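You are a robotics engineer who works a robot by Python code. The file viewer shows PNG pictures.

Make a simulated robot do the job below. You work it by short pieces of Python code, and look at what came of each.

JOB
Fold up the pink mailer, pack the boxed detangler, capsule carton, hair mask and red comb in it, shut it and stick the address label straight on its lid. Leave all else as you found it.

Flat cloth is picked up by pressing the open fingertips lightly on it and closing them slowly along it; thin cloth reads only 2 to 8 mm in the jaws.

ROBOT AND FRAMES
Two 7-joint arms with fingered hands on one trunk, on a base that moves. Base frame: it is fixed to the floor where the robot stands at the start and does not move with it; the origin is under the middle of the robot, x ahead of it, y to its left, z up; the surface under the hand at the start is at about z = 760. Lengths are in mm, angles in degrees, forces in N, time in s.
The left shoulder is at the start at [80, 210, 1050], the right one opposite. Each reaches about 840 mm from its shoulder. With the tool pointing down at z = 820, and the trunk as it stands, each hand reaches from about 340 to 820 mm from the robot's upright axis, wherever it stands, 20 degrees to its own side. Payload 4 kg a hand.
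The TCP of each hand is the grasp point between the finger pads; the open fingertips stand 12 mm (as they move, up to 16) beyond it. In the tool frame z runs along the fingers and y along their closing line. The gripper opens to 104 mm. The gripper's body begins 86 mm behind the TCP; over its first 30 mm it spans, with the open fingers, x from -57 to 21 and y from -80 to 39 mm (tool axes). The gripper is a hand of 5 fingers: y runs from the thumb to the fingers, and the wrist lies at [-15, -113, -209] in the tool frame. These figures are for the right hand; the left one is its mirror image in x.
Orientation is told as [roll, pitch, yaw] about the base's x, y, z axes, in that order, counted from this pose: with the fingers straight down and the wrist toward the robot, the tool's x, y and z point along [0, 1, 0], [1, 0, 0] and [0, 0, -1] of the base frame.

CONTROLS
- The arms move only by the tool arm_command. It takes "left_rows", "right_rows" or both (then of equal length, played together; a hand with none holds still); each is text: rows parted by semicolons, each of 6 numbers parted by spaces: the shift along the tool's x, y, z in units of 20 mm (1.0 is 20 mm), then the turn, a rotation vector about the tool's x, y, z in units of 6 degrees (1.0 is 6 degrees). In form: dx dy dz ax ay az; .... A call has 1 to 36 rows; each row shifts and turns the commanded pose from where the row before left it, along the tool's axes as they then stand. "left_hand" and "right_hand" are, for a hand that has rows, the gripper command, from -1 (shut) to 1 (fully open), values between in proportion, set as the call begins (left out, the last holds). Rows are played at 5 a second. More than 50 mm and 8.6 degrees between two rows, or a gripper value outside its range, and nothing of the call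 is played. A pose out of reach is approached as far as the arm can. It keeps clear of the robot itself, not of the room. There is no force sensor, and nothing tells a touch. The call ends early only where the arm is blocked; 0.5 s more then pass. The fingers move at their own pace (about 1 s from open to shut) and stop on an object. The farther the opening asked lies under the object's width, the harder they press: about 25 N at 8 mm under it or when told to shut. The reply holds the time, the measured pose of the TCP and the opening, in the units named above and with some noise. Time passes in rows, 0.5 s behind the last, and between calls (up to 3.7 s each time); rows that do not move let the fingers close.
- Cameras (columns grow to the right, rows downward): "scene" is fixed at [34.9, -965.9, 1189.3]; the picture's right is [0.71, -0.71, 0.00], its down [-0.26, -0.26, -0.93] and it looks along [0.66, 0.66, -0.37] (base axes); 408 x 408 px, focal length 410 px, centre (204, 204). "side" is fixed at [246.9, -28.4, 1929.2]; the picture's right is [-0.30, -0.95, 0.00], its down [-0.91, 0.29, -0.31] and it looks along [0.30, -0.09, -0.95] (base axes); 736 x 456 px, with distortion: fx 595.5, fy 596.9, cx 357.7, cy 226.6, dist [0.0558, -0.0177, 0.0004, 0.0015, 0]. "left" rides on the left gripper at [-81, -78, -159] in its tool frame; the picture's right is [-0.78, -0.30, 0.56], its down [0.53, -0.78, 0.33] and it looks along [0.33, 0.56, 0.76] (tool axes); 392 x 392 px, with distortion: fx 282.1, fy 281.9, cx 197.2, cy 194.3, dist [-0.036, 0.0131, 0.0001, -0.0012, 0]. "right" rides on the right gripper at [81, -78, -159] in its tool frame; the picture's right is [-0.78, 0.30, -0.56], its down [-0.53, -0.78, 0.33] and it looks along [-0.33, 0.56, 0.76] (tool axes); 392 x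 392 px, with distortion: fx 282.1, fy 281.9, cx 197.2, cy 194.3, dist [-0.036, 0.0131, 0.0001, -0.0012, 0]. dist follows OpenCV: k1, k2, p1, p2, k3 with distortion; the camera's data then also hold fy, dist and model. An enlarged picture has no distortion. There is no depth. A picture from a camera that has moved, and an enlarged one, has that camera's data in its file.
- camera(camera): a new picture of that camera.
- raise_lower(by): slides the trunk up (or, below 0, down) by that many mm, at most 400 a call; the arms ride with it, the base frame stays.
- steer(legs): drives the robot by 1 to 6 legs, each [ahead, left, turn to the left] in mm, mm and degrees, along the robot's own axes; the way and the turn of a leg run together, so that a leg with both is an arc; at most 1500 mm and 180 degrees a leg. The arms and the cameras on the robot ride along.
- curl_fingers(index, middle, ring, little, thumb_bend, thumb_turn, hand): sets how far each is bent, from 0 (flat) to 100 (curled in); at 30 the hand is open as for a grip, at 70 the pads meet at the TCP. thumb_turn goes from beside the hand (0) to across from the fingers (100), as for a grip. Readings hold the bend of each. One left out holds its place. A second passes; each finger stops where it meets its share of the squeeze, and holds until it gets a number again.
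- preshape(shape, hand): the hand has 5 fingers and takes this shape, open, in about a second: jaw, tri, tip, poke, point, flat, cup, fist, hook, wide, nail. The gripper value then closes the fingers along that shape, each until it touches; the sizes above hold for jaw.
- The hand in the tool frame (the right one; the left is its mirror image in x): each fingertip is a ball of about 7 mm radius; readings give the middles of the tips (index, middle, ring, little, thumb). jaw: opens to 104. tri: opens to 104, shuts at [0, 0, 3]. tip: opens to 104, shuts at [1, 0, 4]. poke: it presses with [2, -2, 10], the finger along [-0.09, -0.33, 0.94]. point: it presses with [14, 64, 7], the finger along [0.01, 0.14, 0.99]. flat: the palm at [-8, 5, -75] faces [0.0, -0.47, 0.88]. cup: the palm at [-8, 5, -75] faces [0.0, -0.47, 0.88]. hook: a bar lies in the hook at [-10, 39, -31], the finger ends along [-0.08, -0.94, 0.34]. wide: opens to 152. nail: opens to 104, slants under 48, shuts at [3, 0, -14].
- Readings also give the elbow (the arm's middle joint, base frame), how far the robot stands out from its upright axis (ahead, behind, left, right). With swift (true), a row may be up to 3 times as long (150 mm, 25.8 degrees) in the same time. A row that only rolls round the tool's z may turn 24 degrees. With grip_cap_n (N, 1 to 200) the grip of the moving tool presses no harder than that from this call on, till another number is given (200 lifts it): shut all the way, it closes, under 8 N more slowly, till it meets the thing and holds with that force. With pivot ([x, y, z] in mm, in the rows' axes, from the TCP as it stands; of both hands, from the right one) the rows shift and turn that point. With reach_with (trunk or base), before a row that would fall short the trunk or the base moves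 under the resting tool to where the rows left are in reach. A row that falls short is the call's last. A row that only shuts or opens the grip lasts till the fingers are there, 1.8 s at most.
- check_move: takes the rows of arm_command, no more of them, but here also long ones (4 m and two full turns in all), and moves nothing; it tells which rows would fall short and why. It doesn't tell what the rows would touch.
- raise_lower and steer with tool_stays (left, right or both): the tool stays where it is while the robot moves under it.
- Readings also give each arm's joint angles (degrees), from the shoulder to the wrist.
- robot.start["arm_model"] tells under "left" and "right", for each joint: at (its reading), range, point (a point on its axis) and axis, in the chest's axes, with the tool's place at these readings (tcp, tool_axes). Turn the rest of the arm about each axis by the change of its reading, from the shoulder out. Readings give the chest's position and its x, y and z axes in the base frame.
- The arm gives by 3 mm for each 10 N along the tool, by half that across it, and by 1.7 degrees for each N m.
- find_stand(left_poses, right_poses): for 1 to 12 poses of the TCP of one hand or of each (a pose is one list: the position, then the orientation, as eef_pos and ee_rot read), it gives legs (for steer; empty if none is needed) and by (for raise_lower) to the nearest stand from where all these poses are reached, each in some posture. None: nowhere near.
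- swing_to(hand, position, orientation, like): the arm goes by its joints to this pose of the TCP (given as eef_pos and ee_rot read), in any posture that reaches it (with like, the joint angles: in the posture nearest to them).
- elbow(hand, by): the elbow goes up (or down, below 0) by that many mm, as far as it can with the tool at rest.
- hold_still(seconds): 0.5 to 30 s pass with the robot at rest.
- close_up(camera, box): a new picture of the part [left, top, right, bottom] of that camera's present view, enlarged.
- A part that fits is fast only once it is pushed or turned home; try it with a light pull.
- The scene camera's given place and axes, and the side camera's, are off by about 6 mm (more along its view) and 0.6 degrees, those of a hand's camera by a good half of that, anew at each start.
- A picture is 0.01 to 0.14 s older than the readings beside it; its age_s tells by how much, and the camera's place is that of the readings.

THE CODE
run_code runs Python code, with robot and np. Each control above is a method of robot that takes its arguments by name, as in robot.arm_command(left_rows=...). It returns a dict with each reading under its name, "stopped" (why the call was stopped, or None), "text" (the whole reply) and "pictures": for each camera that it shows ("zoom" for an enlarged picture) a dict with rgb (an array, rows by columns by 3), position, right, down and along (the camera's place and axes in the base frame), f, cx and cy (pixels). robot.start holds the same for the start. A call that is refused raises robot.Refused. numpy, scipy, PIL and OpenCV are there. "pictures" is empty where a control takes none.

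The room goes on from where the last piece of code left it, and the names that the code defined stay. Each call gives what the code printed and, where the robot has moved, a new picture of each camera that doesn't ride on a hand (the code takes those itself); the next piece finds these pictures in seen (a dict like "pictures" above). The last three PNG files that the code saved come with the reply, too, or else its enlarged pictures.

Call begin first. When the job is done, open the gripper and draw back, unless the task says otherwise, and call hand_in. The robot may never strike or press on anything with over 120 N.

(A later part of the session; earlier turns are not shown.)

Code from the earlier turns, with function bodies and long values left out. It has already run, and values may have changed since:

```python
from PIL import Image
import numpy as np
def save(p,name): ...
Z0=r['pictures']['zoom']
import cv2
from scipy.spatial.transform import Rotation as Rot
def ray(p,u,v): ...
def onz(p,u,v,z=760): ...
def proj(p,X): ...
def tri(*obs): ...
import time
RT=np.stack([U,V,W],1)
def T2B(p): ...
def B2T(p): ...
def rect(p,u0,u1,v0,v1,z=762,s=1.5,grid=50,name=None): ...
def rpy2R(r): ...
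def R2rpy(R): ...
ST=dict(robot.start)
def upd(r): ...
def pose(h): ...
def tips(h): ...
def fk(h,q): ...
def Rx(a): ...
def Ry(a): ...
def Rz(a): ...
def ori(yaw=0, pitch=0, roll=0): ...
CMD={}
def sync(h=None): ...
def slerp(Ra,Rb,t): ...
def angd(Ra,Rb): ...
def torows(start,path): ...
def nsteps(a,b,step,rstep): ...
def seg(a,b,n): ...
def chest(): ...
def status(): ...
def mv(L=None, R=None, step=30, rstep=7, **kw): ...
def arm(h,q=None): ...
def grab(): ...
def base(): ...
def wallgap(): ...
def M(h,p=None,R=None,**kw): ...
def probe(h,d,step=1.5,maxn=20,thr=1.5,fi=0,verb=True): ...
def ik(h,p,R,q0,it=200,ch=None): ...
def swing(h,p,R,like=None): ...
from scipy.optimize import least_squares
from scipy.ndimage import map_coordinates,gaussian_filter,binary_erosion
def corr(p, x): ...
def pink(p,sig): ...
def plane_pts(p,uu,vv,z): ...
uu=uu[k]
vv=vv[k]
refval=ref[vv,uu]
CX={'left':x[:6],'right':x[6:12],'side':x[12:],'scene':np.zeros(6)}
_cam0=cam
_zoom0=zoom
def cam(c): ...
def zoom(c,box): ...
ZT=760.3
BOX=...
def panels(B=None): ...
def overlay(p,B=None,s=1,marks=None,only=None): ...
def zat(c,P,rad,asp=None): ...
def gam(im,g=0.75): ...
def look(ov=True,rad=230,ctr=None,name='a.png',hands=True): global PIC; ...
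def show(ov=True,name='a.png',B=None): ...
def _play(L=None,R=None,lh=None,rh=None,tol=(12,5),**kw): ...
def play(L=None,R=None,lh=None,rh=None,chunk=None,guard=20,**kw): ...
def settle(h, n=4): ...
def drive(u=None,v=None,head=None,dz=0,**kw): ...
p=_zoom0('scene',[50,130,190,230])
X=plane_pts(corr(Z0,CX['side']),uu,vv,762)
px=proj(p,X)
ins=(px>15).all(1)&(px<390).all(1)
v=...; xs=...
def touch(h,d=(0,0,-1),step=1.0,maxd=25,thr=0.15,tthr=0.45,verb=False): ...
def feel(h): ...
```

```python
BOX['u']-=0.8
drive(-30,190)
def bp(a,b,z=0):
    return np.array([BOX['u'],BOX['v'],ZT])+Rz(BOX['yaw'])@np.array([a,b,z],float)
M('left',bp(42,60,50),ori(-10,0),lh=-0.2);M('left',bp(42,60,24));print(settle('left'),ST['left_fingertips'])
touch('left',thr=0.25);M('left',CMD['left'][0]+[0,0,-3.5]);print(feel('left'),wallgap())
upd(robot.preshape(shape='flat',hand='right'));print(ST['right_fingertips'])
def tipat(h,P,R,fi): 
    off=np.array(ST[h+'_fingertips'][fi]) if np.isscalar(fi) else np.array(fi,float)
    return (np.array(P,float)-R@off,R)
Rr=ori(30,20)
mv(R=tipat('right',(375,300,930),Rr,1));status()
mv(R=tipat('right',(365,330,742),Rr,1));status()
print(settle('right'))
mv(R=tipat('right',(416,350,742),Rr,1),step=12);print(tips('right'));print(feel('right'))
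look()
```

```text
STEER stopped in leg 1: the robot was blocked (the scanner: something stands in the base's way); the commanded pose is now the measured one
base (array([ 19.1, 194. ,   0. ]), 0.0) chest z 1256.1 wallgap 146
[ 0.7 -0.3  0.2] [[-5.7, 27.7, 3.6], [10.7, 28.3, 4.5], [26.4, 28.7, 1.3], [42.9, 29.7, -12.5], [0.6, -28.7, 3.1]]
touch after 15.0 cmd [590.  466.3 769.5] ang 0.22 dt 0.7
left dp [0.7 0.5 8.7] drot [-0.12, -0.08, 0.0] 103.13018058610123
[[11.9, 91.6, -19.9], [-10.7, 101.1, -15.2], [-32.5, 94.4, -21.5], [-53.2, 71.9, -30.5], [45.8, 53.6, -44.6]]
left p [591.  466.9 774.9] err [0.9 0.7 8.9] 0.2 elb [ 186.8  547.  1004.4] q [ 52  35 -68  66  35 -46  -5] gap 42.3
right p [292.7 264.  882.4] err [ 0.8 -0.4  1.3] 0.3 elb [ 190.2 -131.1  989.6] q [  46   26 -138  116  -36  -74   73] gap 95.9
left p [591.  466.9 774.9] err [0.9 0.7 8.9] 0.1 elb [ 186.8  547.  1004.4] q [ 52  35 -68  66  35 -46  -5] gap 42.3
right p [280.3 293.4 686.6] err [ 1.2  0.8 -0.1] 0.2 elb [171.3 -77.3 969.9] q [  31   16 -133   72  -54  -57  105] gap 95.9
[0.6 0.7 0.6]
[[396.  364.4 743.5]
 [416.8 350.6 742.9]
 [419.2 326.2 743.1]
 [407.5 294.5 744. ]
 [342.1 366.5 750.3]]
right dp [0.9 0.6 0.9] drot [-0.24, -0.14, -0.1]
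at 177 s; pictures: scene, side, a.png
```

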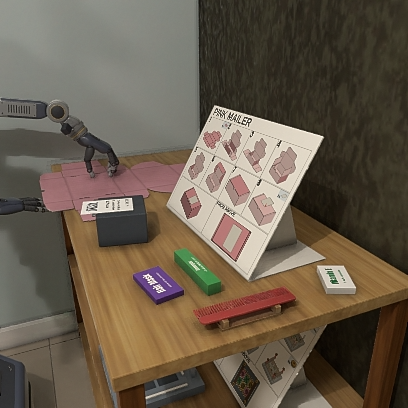

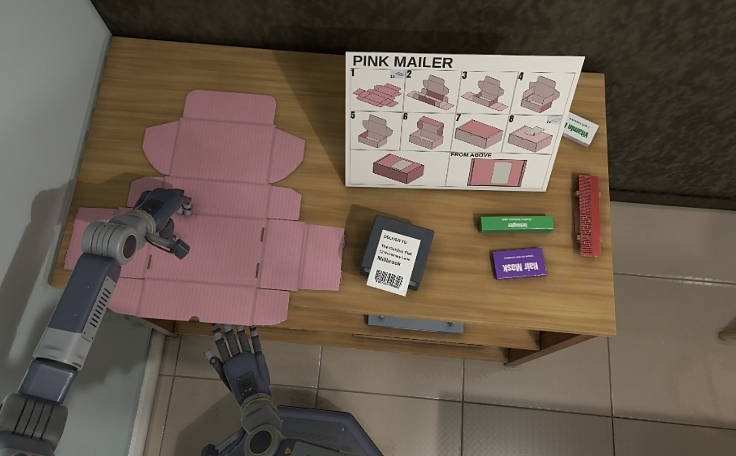

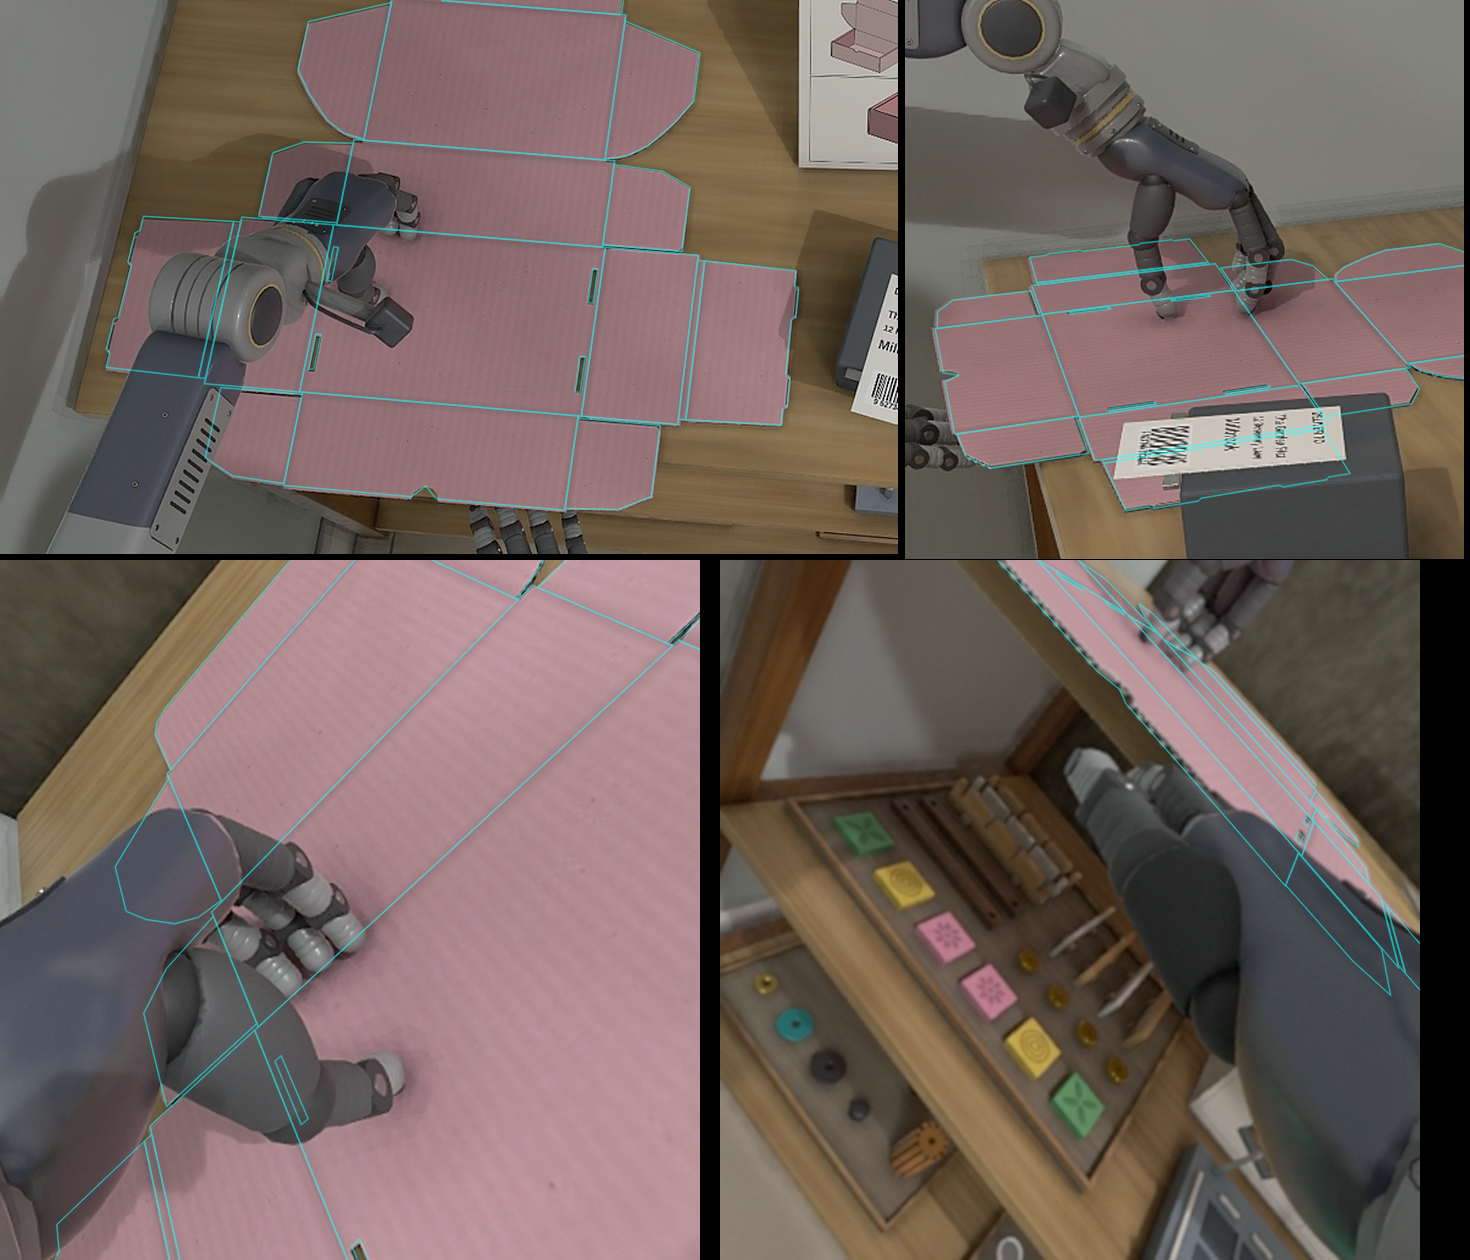

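```python
M('left',CMD['left'][0]+[0,0,4]);print(feel('left'))
def frontpose(th,r=58,b=-55,R=None,off=8.5):
    t=np.radians(th)
    P=bp(-72.5-r*np.cos(t)-off*np.sin(t),b,1.3+r*np.sin(t)-off*np.cos(t))
    return tipat('right',P,ori(24,20-max(0,th-60)*0.15) if R is None else R,TIPF)
TIPF=np.array(ST['right_fingertips'][1])
mv(R=frontpose(-6),step=6)
play(R=[frontpose(t) for t in range(0,61,5)]);print(feel('right'),feel('left'),ST['right_fingertips'])
BOX['F']=60
look()
```

```text
left dp [ 0.6 -0.3  4.9] drot [-0.12, -0.08, 0.0]
right dp [ 0.2  0.5 -0.3] drot [0.09, 0.04, -0.17] left dp [ 2.  -0.4  7.3] drot [-0.18, 0.13, 0.1] [[11.7, 96.1, -24.6], [-11.3, 103.4, -16.1], [-33.2, 96.7, -23.8], [-54.6, 72.8, -33.2], [40.4, 55.5, -46.7]]
at 182 s; pictures: scene, side, a.png
```

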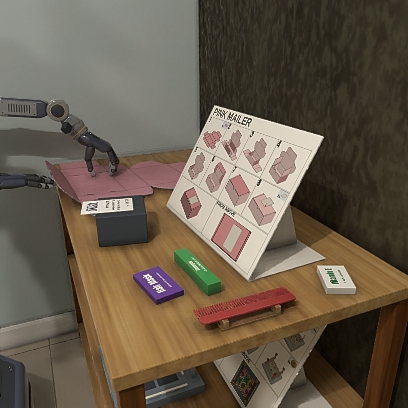

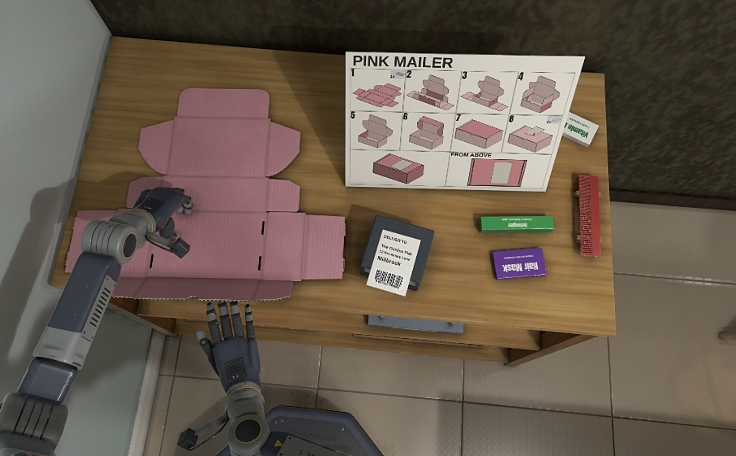

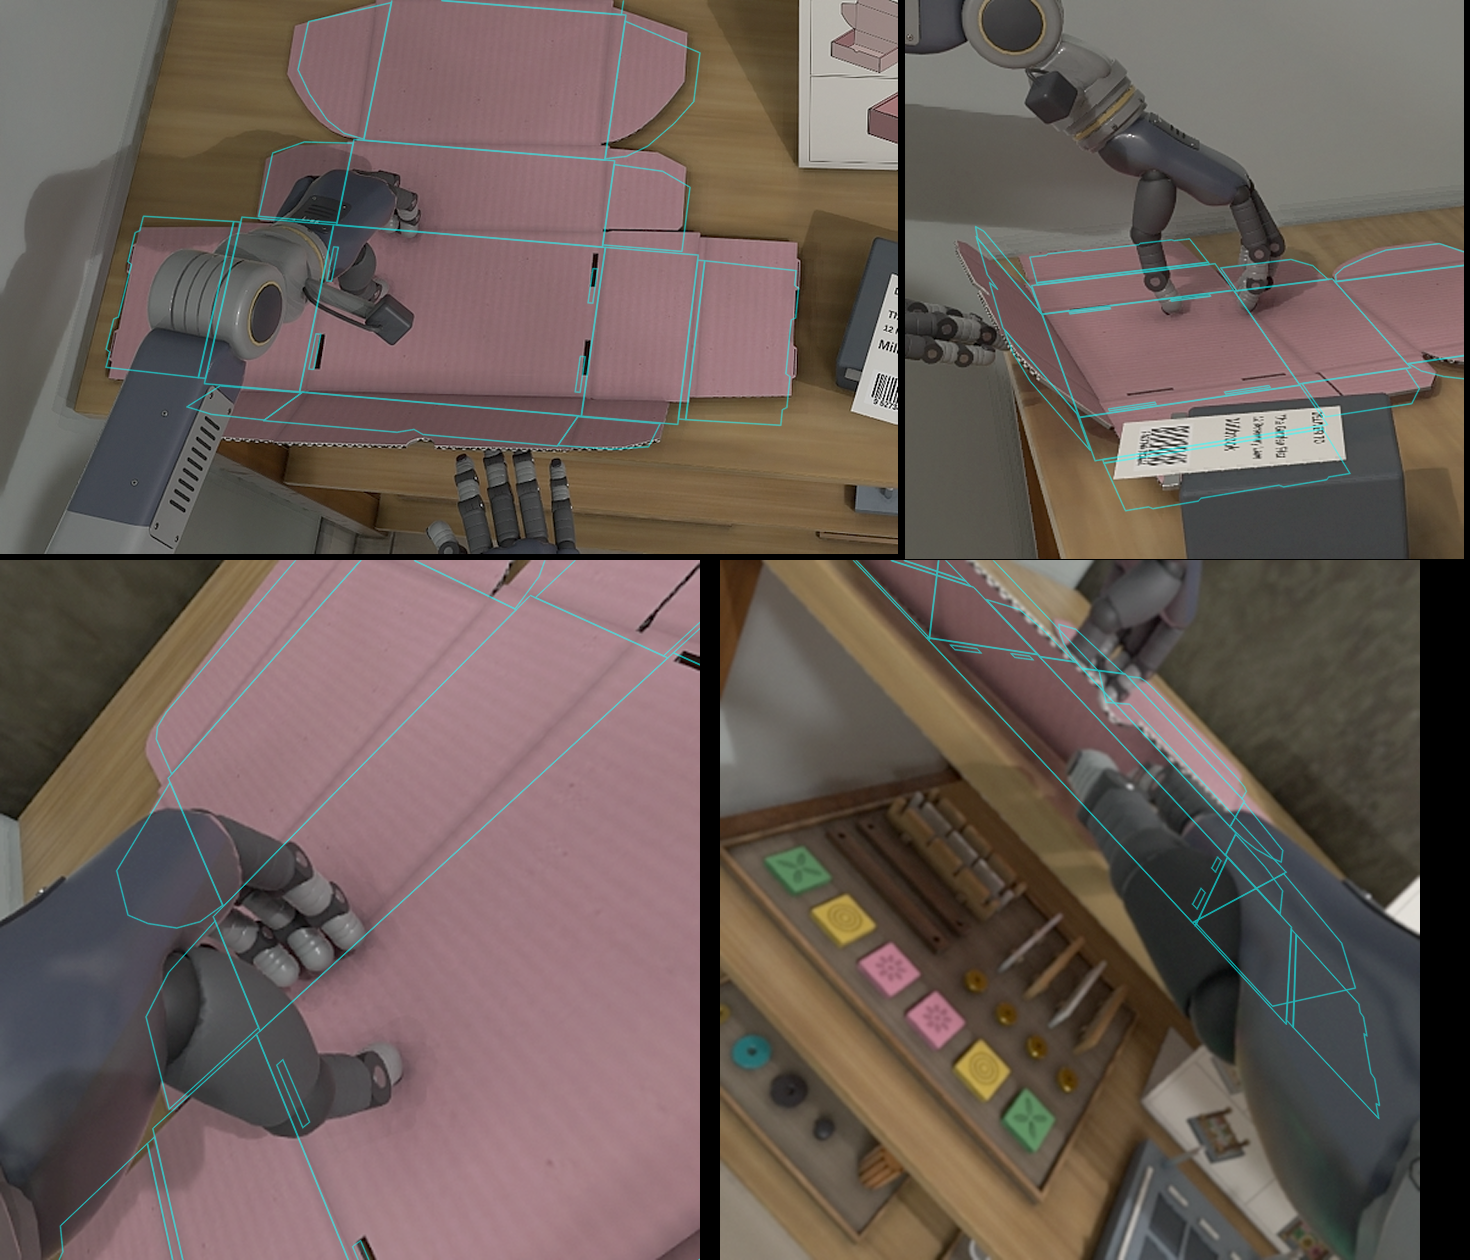

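```python
look(ov=False,name='b.png',rad=200)
play(R=[frontpose(t) for t in range(55,9,-5)]);print(feel('right'),feel('left'),ST['right_fingertips'])
BOX['yaw']=5;BOX['F']=30;BOX['u']+=4
look()
```

```text
right dp [ 0.  -1.3  0.6] drot [-0.01, -0.44, 0.33] left dp [1.2 0.1 4.3] drot [-0.13, -0.18, -0.0] [[11.7, 96.1, -24.6], [-9.3, 106.7, -19.1], [-33.2, 96.7, -23.8], [-54.0, 74.2, -33.8], [40.4, 55.5, -46.7]]
at 185 s; pictures: scene, side, b.png, a.png
```

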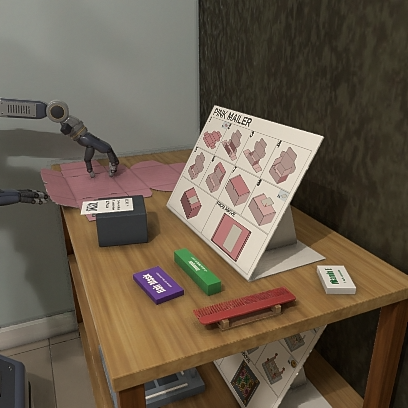

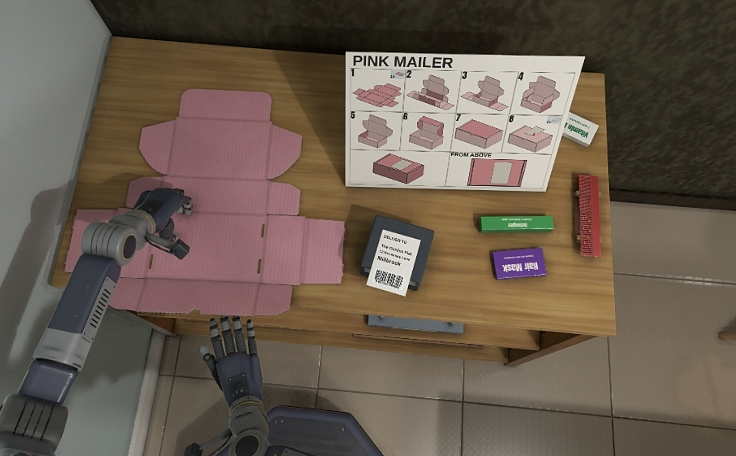

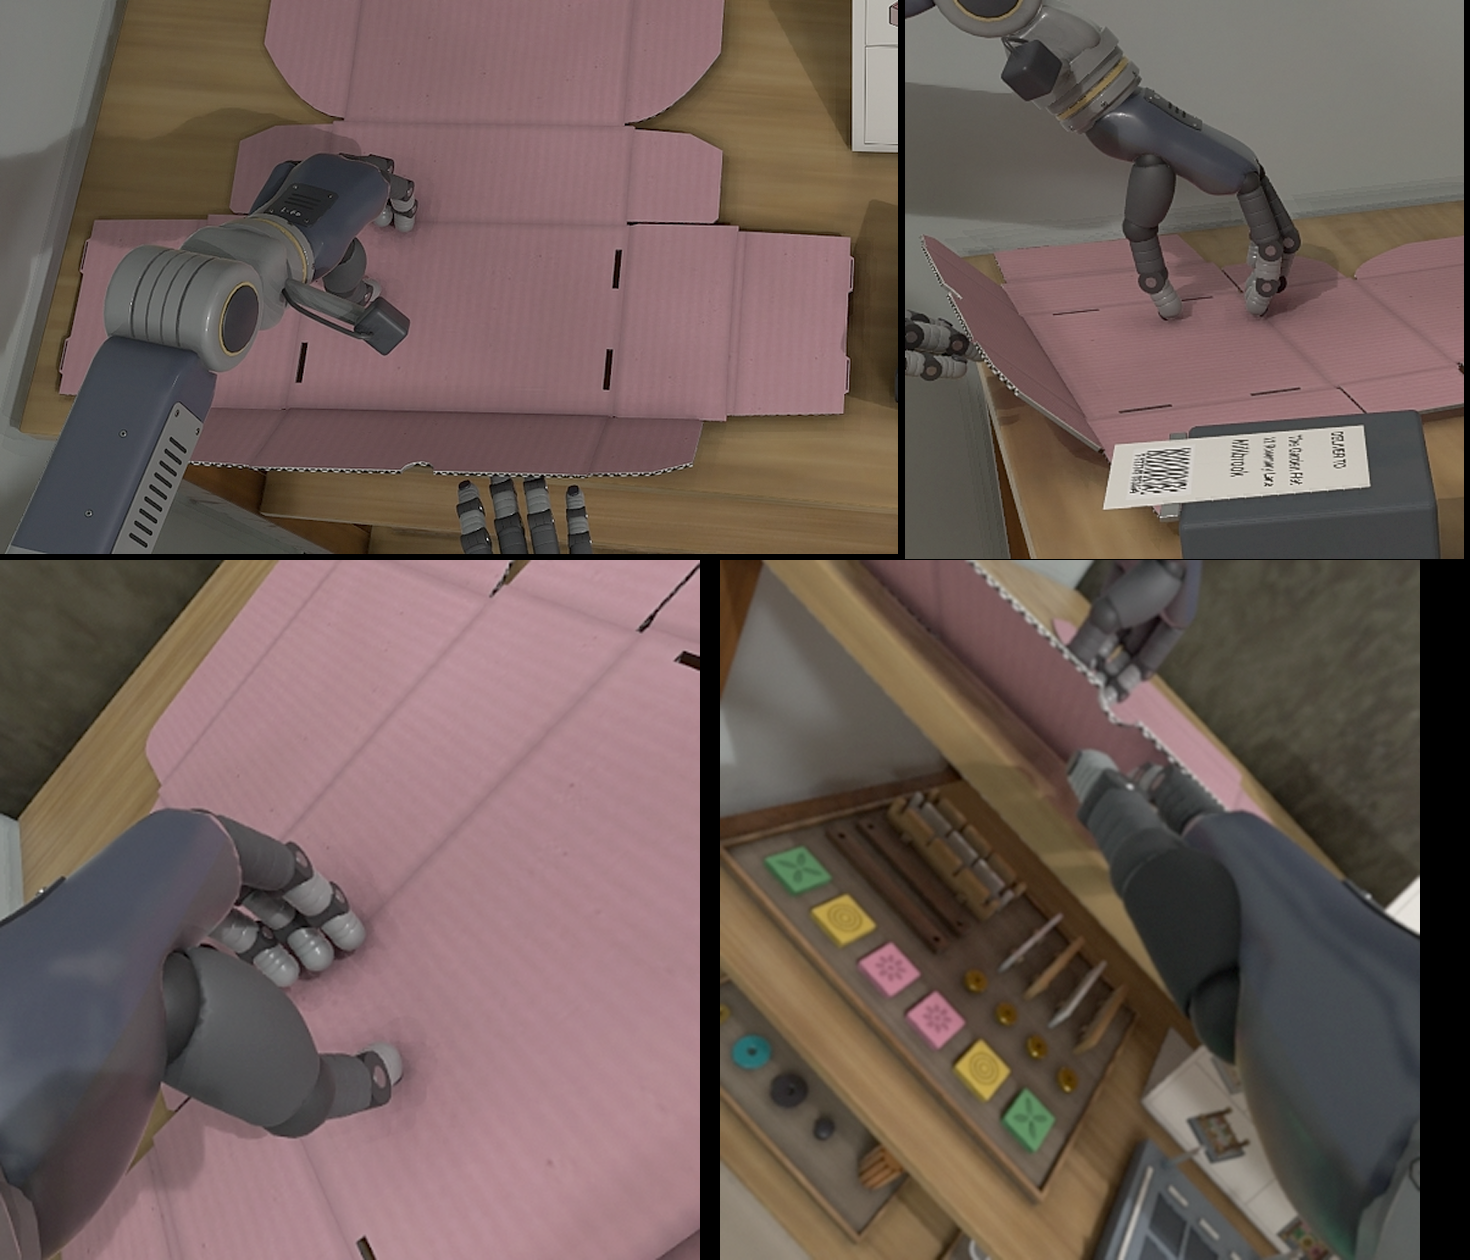

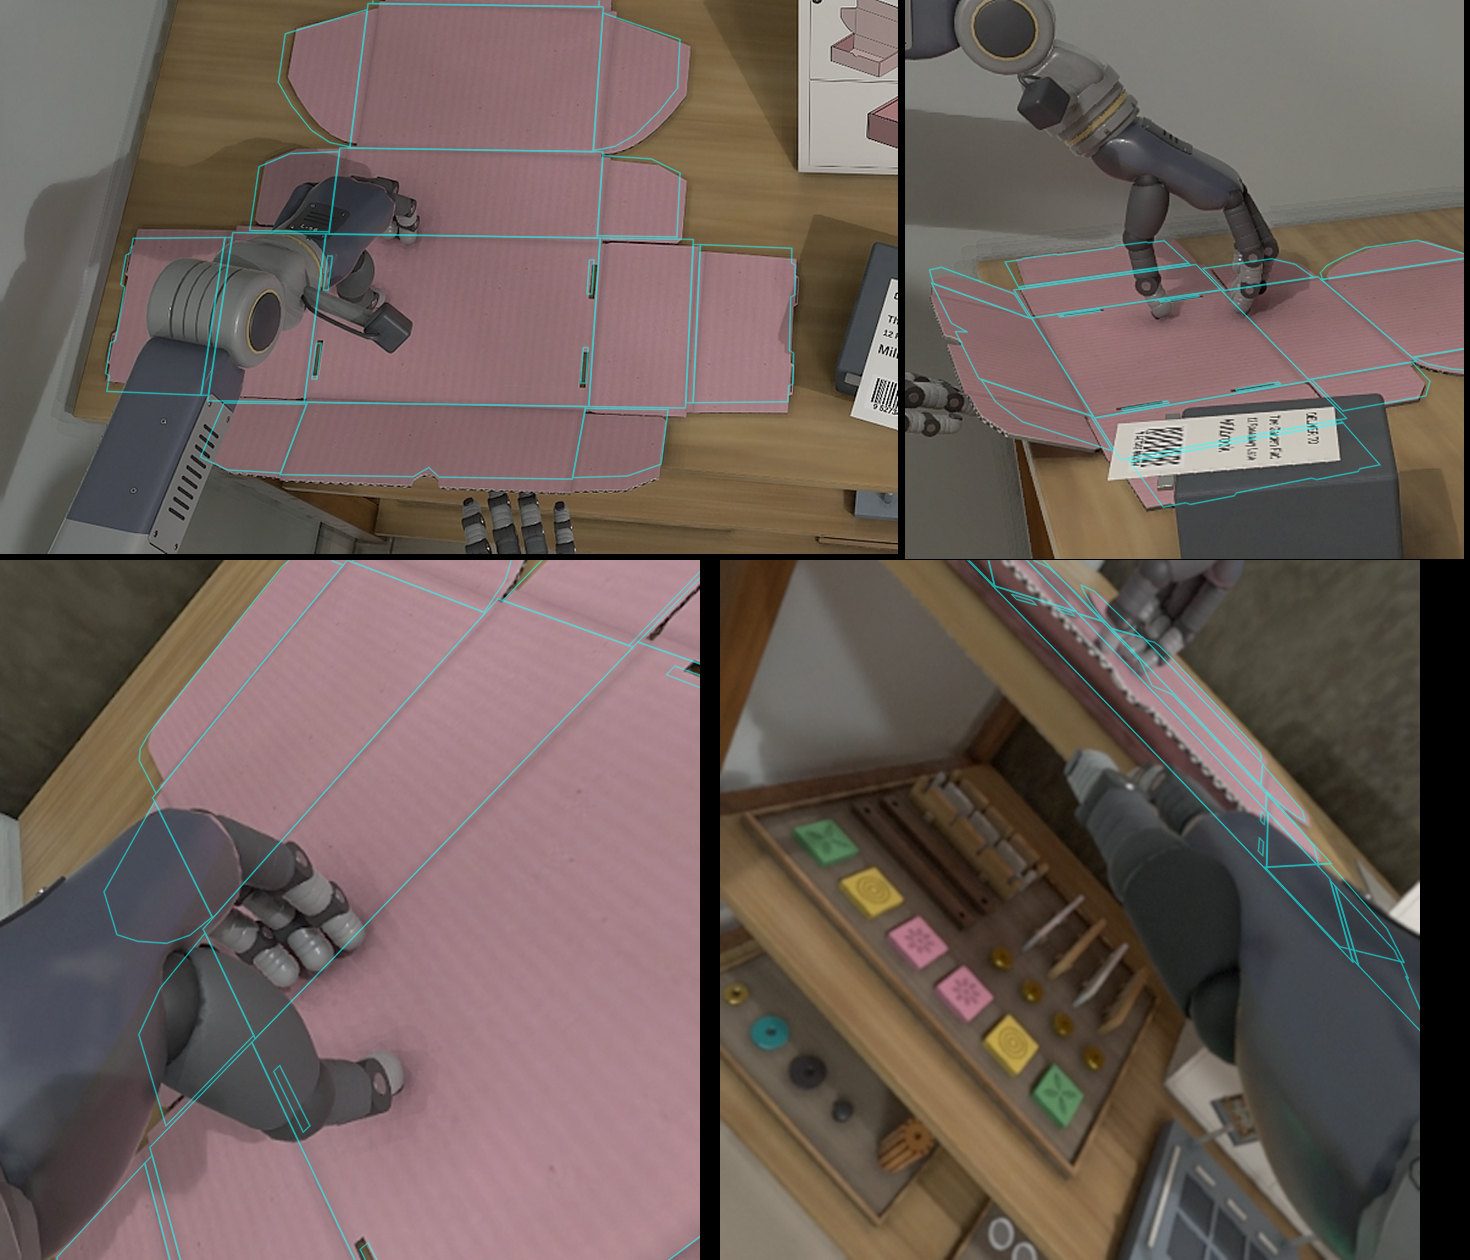

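```python
play(R=[frontpose(t) for t in (5,0,-6)])
from scipy.optimize import minimize
from matplotlib.path import Path as MPath
```

```text
Traceback (most recent call last):
  File "code26", line 4, in <module>
    from matplotlib.path import Path as MPath
ModuleNotFoundError: No module named 'matplotlib'
at 186 s; pictures: scene, side
```

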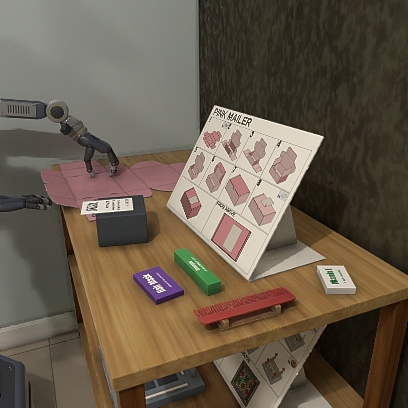

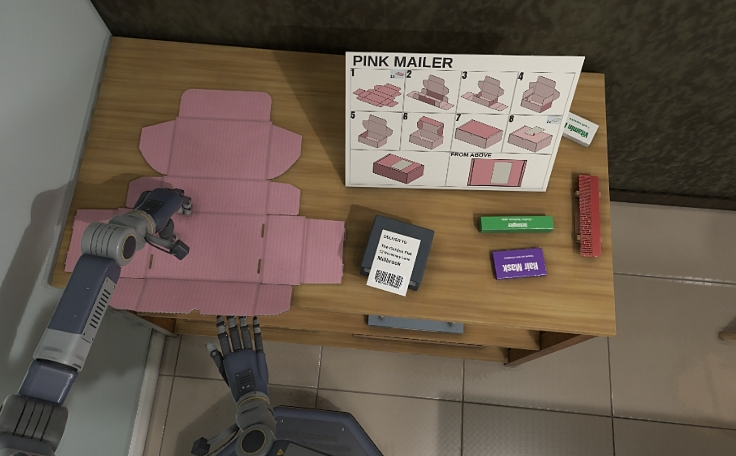

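```python
from scipy.optimize import minimize
def inpoly(xy,poly):
    x,y=xy[:,0:1],xy[:,1:2];a=poly;b=np.roll(poly,-1,0)
    c=((a[:,1]>y)!=(b[:,1]>y))&(x<(b[:,0]-a[:,0])*(y-a[:,1])/(b[:,1]-a[:,1]+1e-12)+a[:,0])
    return c.sum(1)%2==1
def edgepts(B,sp=6):
    PN=panels(B);A=[];D=[];N=[]
    for n,P in PN.items():
        if n in('base','L2','R2'): 
            if n!='base': continue
        for i in range(len(P)):
            a,b=P[i],P[(i+1)%len(P)];key=(n,i)
            if key not in edgepts.n: edgepts.n[key]=max(1,int(np.linalg.norm(b-a)/(sp if 'slot' not in n else 3)))
            k=edgepts.n[key];t=(np.arange(k)+0.5)/k
            A.append(a+t[:,None]*(b-a));D.append(np.tile((b-a)/np.linalg.norm(b-a),(k,1)));N+=[n]*k
    return np.concatenate(A),np.concatenate(D),np.array(N),PN
edgepts.n={}
def visible(A,N,PN,c):
    vis=np.ones(len(A),bool);FR=panels.frames
    for n,P in PN.items():
        if 'slot' in n: continue
        o,Rm=FR[n];a=(A-o)@Rm;cc=(c-o)@Rm
        hit=(a[:,2]*cc[2]<0)&(np.abs(a[:,2])>2.0)
        if not hit.any(): continue
        t=a[hit,2]/(a[hit,2]-cc[2]);xy=a[hit,:2]+t[:,None]*(cc[:2]-a[hit,:2])
        h2=hit.copy();h2[hit]=inpoly(xy,((P-o)@Rm)[:,:2]);vis&=~h2
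    return vis
def feats(p,sig):
    a=np.asarray(p['rgb']).astype(np.float32)+8;lg=np.log(a)
    I=lg.mean(2);C=(lg[...,2]-lg[...,1])*1.5;Rd=(lg[...,0]-lg[...,1])*1.5
    pk=((Rd>0.25)&(C>0.0)).astype(np.float32);pk=cv2.dilate(cv2.erode(pk,np.ones((2,2))),np.ones((int(2*sig+5),)*2))
    G=[]
    for ch in (I,C,Rd):
        s=cv2.GaussianBlur(ch,(0,0),sig);G.append((cv2.Sobel(s,cv2.CV_32F,1,0)/8*sig*pk,cv2.Sobel(s,cv2.CV_32F,0,1)/8*sig*pk))
    return G
def fit(keys,cams=None,sigs=(4,2,1.2),verb=True,only=None):
    cams=cams or list(PIC);sc=np.array([3. if k in('u','v','z') else (1. if k in('yaw','pitch','roll') else 3.) for k in keys])
    for sig in sigs:
        F={c:feats(PIC[c],sig) for c in cams}
        A,D,N,PN=edgepts(BOX);VIS={}
        for c in cams:
            p=PIC[c];cc=A@RT.T-p['position'];dep=cc@p['along']
            VIS[c]=visible(A,N,PN,B2T(p['position']))&(dep>30)&(np.hypot(cc@p['right'],cc@p['down'])<1.1*dep)
            if only: VIS[c]&=np.isin(N,only)
        def cost(x):
            B=dict(BOX)
            for k,d in zip(keys,x*sc): B[k]=BOX[k]+d
            A,D,N,PN=edgepts(B);s=0
            for c in cams:
                p=PIC[c];m=VIS[c]
                if m.sum()==0: continue
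                a=proj(p,A[m]@RT.T);t=proj(p,(A[m]+D[m])@RT.T)-a;t/=np.linalg.norm(t,axis=1,keepdims=True)+1e-9
                g=0
                for gx,gy in F[c]:
                    g=g+(-t[:,1]*map_coordinates(gx,[a[:,1],a[:,0]],order=1)+t[:,0]*map_coordinates(gy,[a[:,1],a[:,0]],order=1))**2
                s+=np.tanh(np.sqrt(g)/0.12).sum()
            return -s
        r=minimize(cost,np.zeros(len(keys)),method='Nelder-Mead',options=dict(initial_simplex=np.vstack([np.zeros(len(keys)),np.eye(len(keys))*sig*0.5]),maxfev=70*len(keys),xatol=0.05,fatol=0.1))
        for k,d in zip(keys,r.x*sc): BOX[k]=float(BOX[k]+d)
    if verb: print({k:round(BOX[k],1) for k in keys},'score %.0f'%-r.fun)
BOX.update(yaw=3.5,F=20)
look();t=time.time();fit(['u','v','yaw','F']);print(time.time()-t);show()
```

```text
{'u': 552.9, 'v': 405.4, 'yaw': 3.2, 'F': 21.4} score 1194
1.8798954486846924
at 186 s; pictures: a.png
```

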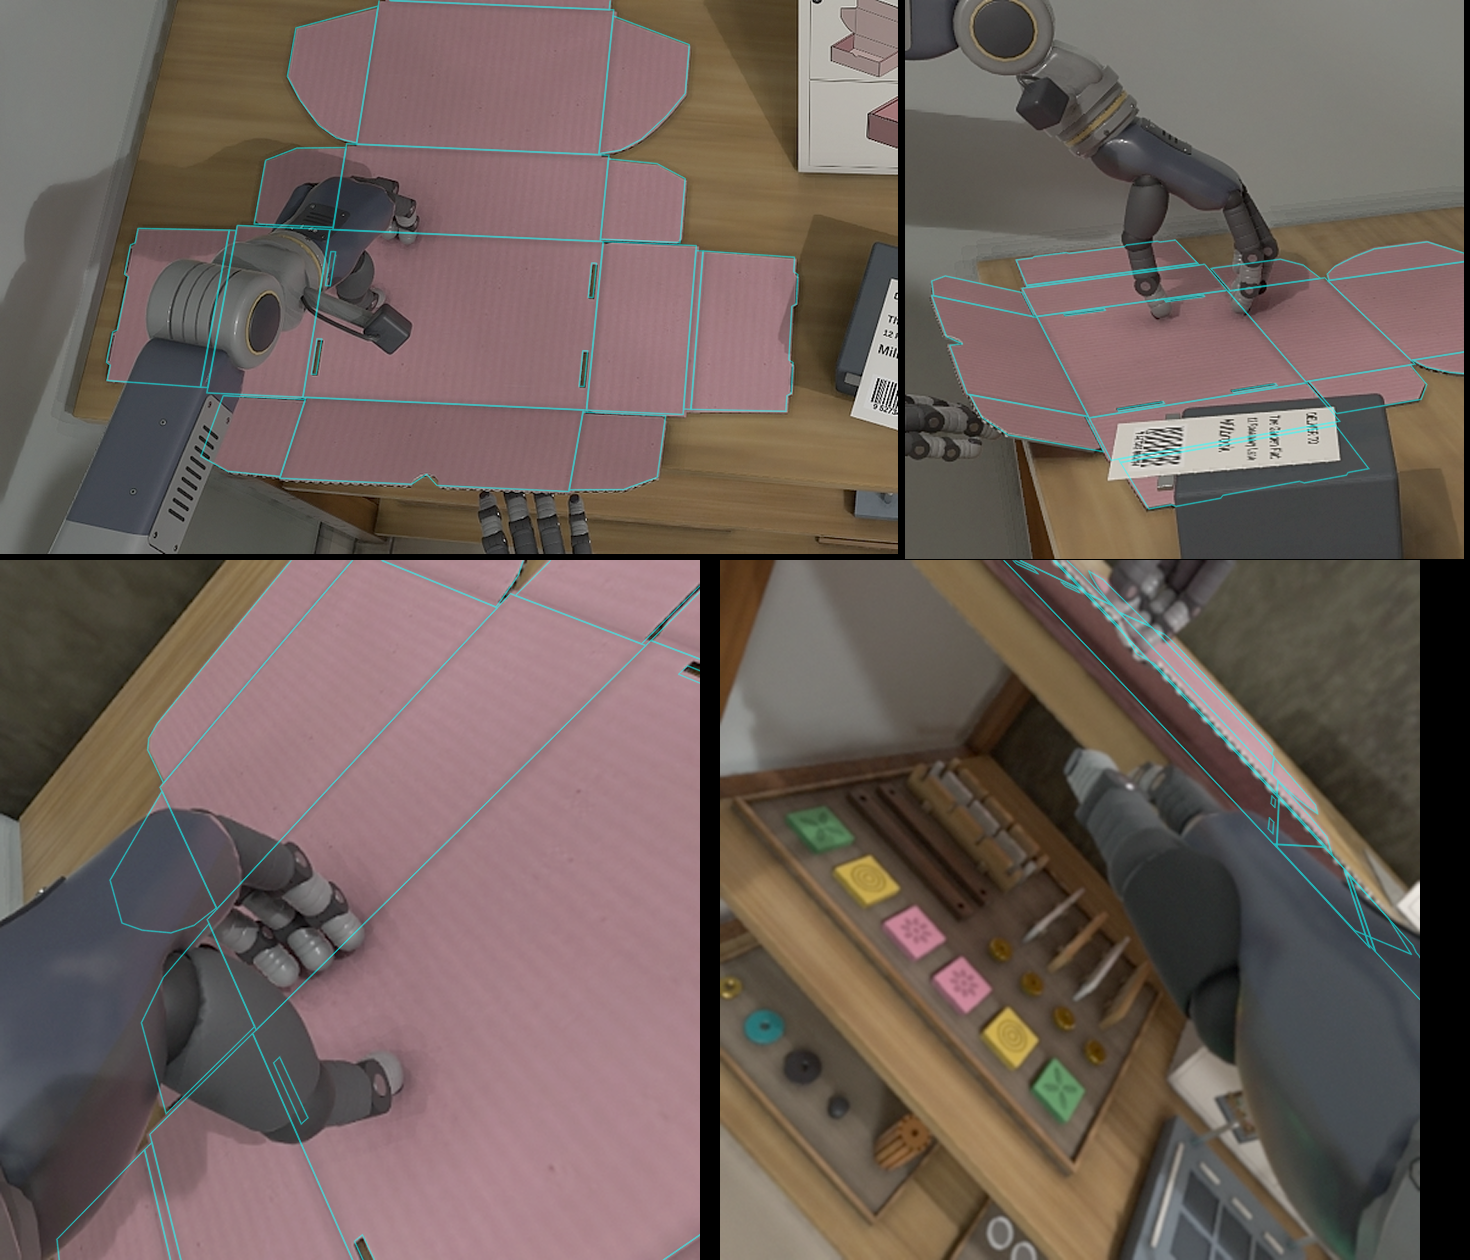

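```python
M('left',CMD['left'][0]+[0,0,25])
M('left',bp(32,15,30),ori(-30,0));M('left',bp(32,15,8.5),step=5);print(feel('left'),wallgap())
upd(robot.preshape(shape='flat',hand='right'))
TIPF=np.array([-11,103,-16.])
def frontpose(th,r=60,b=5,R=None,off=8.5):
    t=np.radians(th)
    P=bp(-72.5-r*np.cos(t)-off*np.sin(t),b,1.3+r*np.sin(t)-off*np.cos(t))
    return tipat('right',P,ori(22,20-max(0,th-60)*0.15) if R is None else R,TIPF)
mv(R=frontpose(-4),step=15)
play(R=[frontpose(t) for t in range(0,91,5)]);print(feel('right'),feel('left'),ST['right_fingertips'])
BOX['F']=85
look();fit(['u','v','yaw','F']);show()
```

```text
left dp [-0.1 -0.1  5.1] drot [-0.2, -0.35, -0.2] 94.8393672317518
right dp [-0.2  0.2  1.5] drot [0.02, -0.31, 0.27] left dp [ 3.7 -2.7  6. ] drot [-0.2, -0.35, -0.1] [[11.7, 96.1, -24.6], [-10.9, 106.1, -18.9], [-33.2, 100.9, -28.1], [-54.7, 74.2, -33.8], [40.4, 55.5, -46.7]]
{'u': 555.2, 'v': 404.7, 'yaw': 4.1, 'F': 89.1} score 1186
at 197 s; pictures: scene, side, a.png
```

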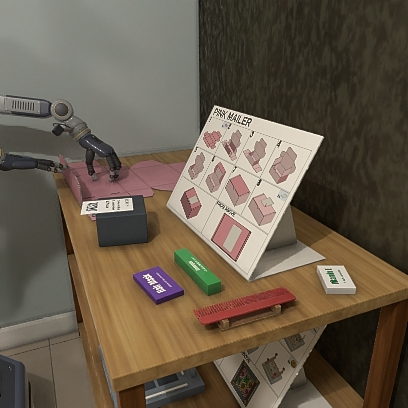

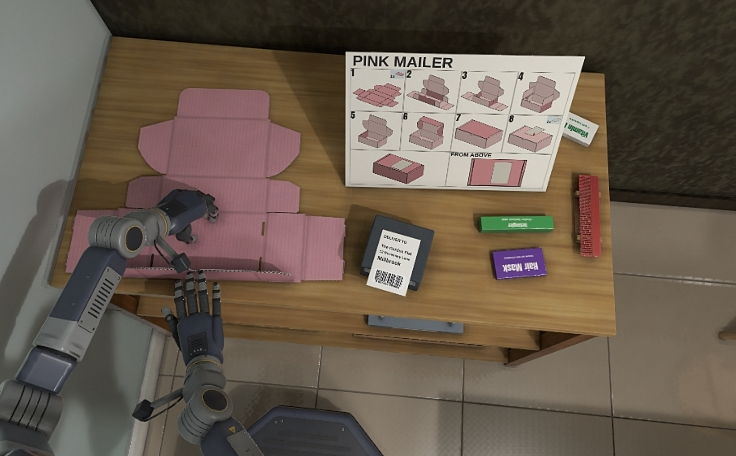

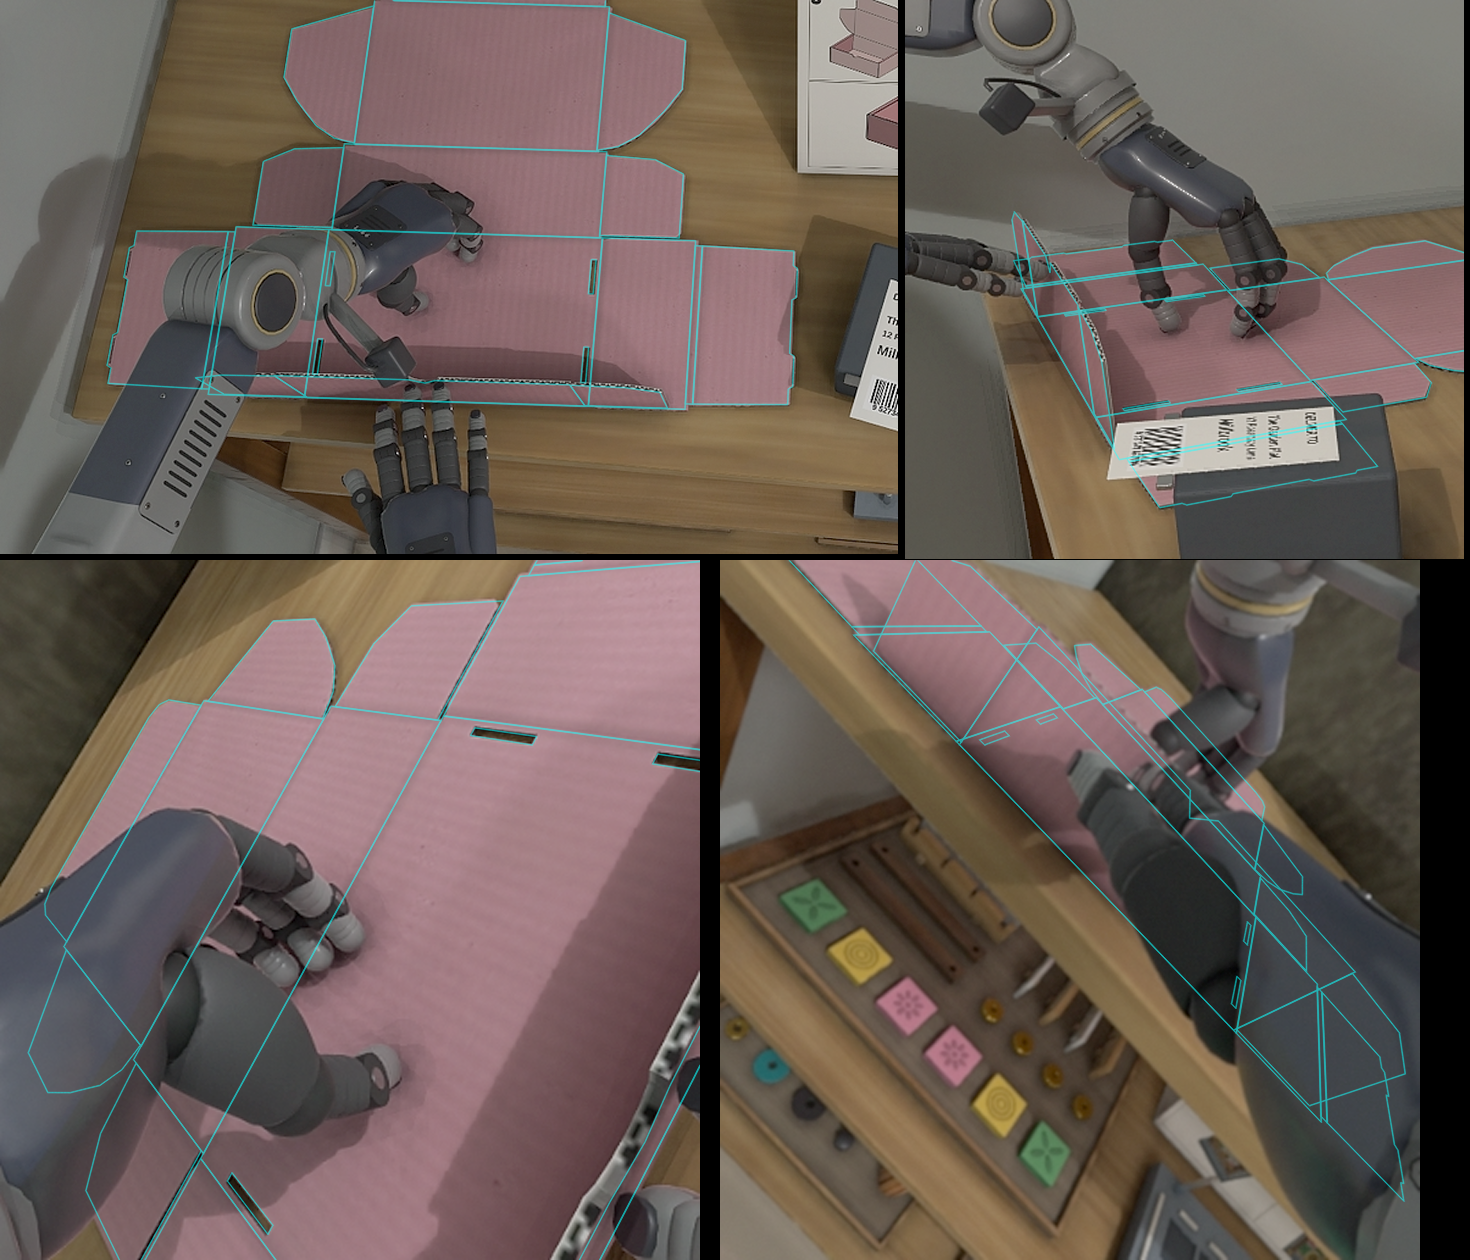

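```python
play(R=[frontpose(t,r=56) for t in range(90,123,4)]);print(feel('right'),feel('left'))
BOX['F']=120
look();fit(['u','v','yaw','F']);show(name='b.png')
play(R=[frontpose(t,r=56) for t in range(118,60,-6)])
BOX['F']=88
look();fit(['u','v','yaw','F']);show()
upd(robot.hold_still(seconds=10));look(name='c.png');fit(['F'])
import os;os.remove('c.png')
```

```text
right dp [-1.4  1.7  2.5] drot [-0.01, -0.76, 0.44] left dp [ 2.  -0.8  6.4] drot [-0.32, -0.16, -0.1]
{'u': 555.1, 'v': 404.6, 'yaw': 4.1, 'F': 120.0} score 1235
{'u': 555.8, 'v': 404.9, 'yaw': 4.1, 'F': 87.0} score 1026
{'F': 79.1} score 1117
at 212 s; pictures: scene, side, b.png, a.png
```

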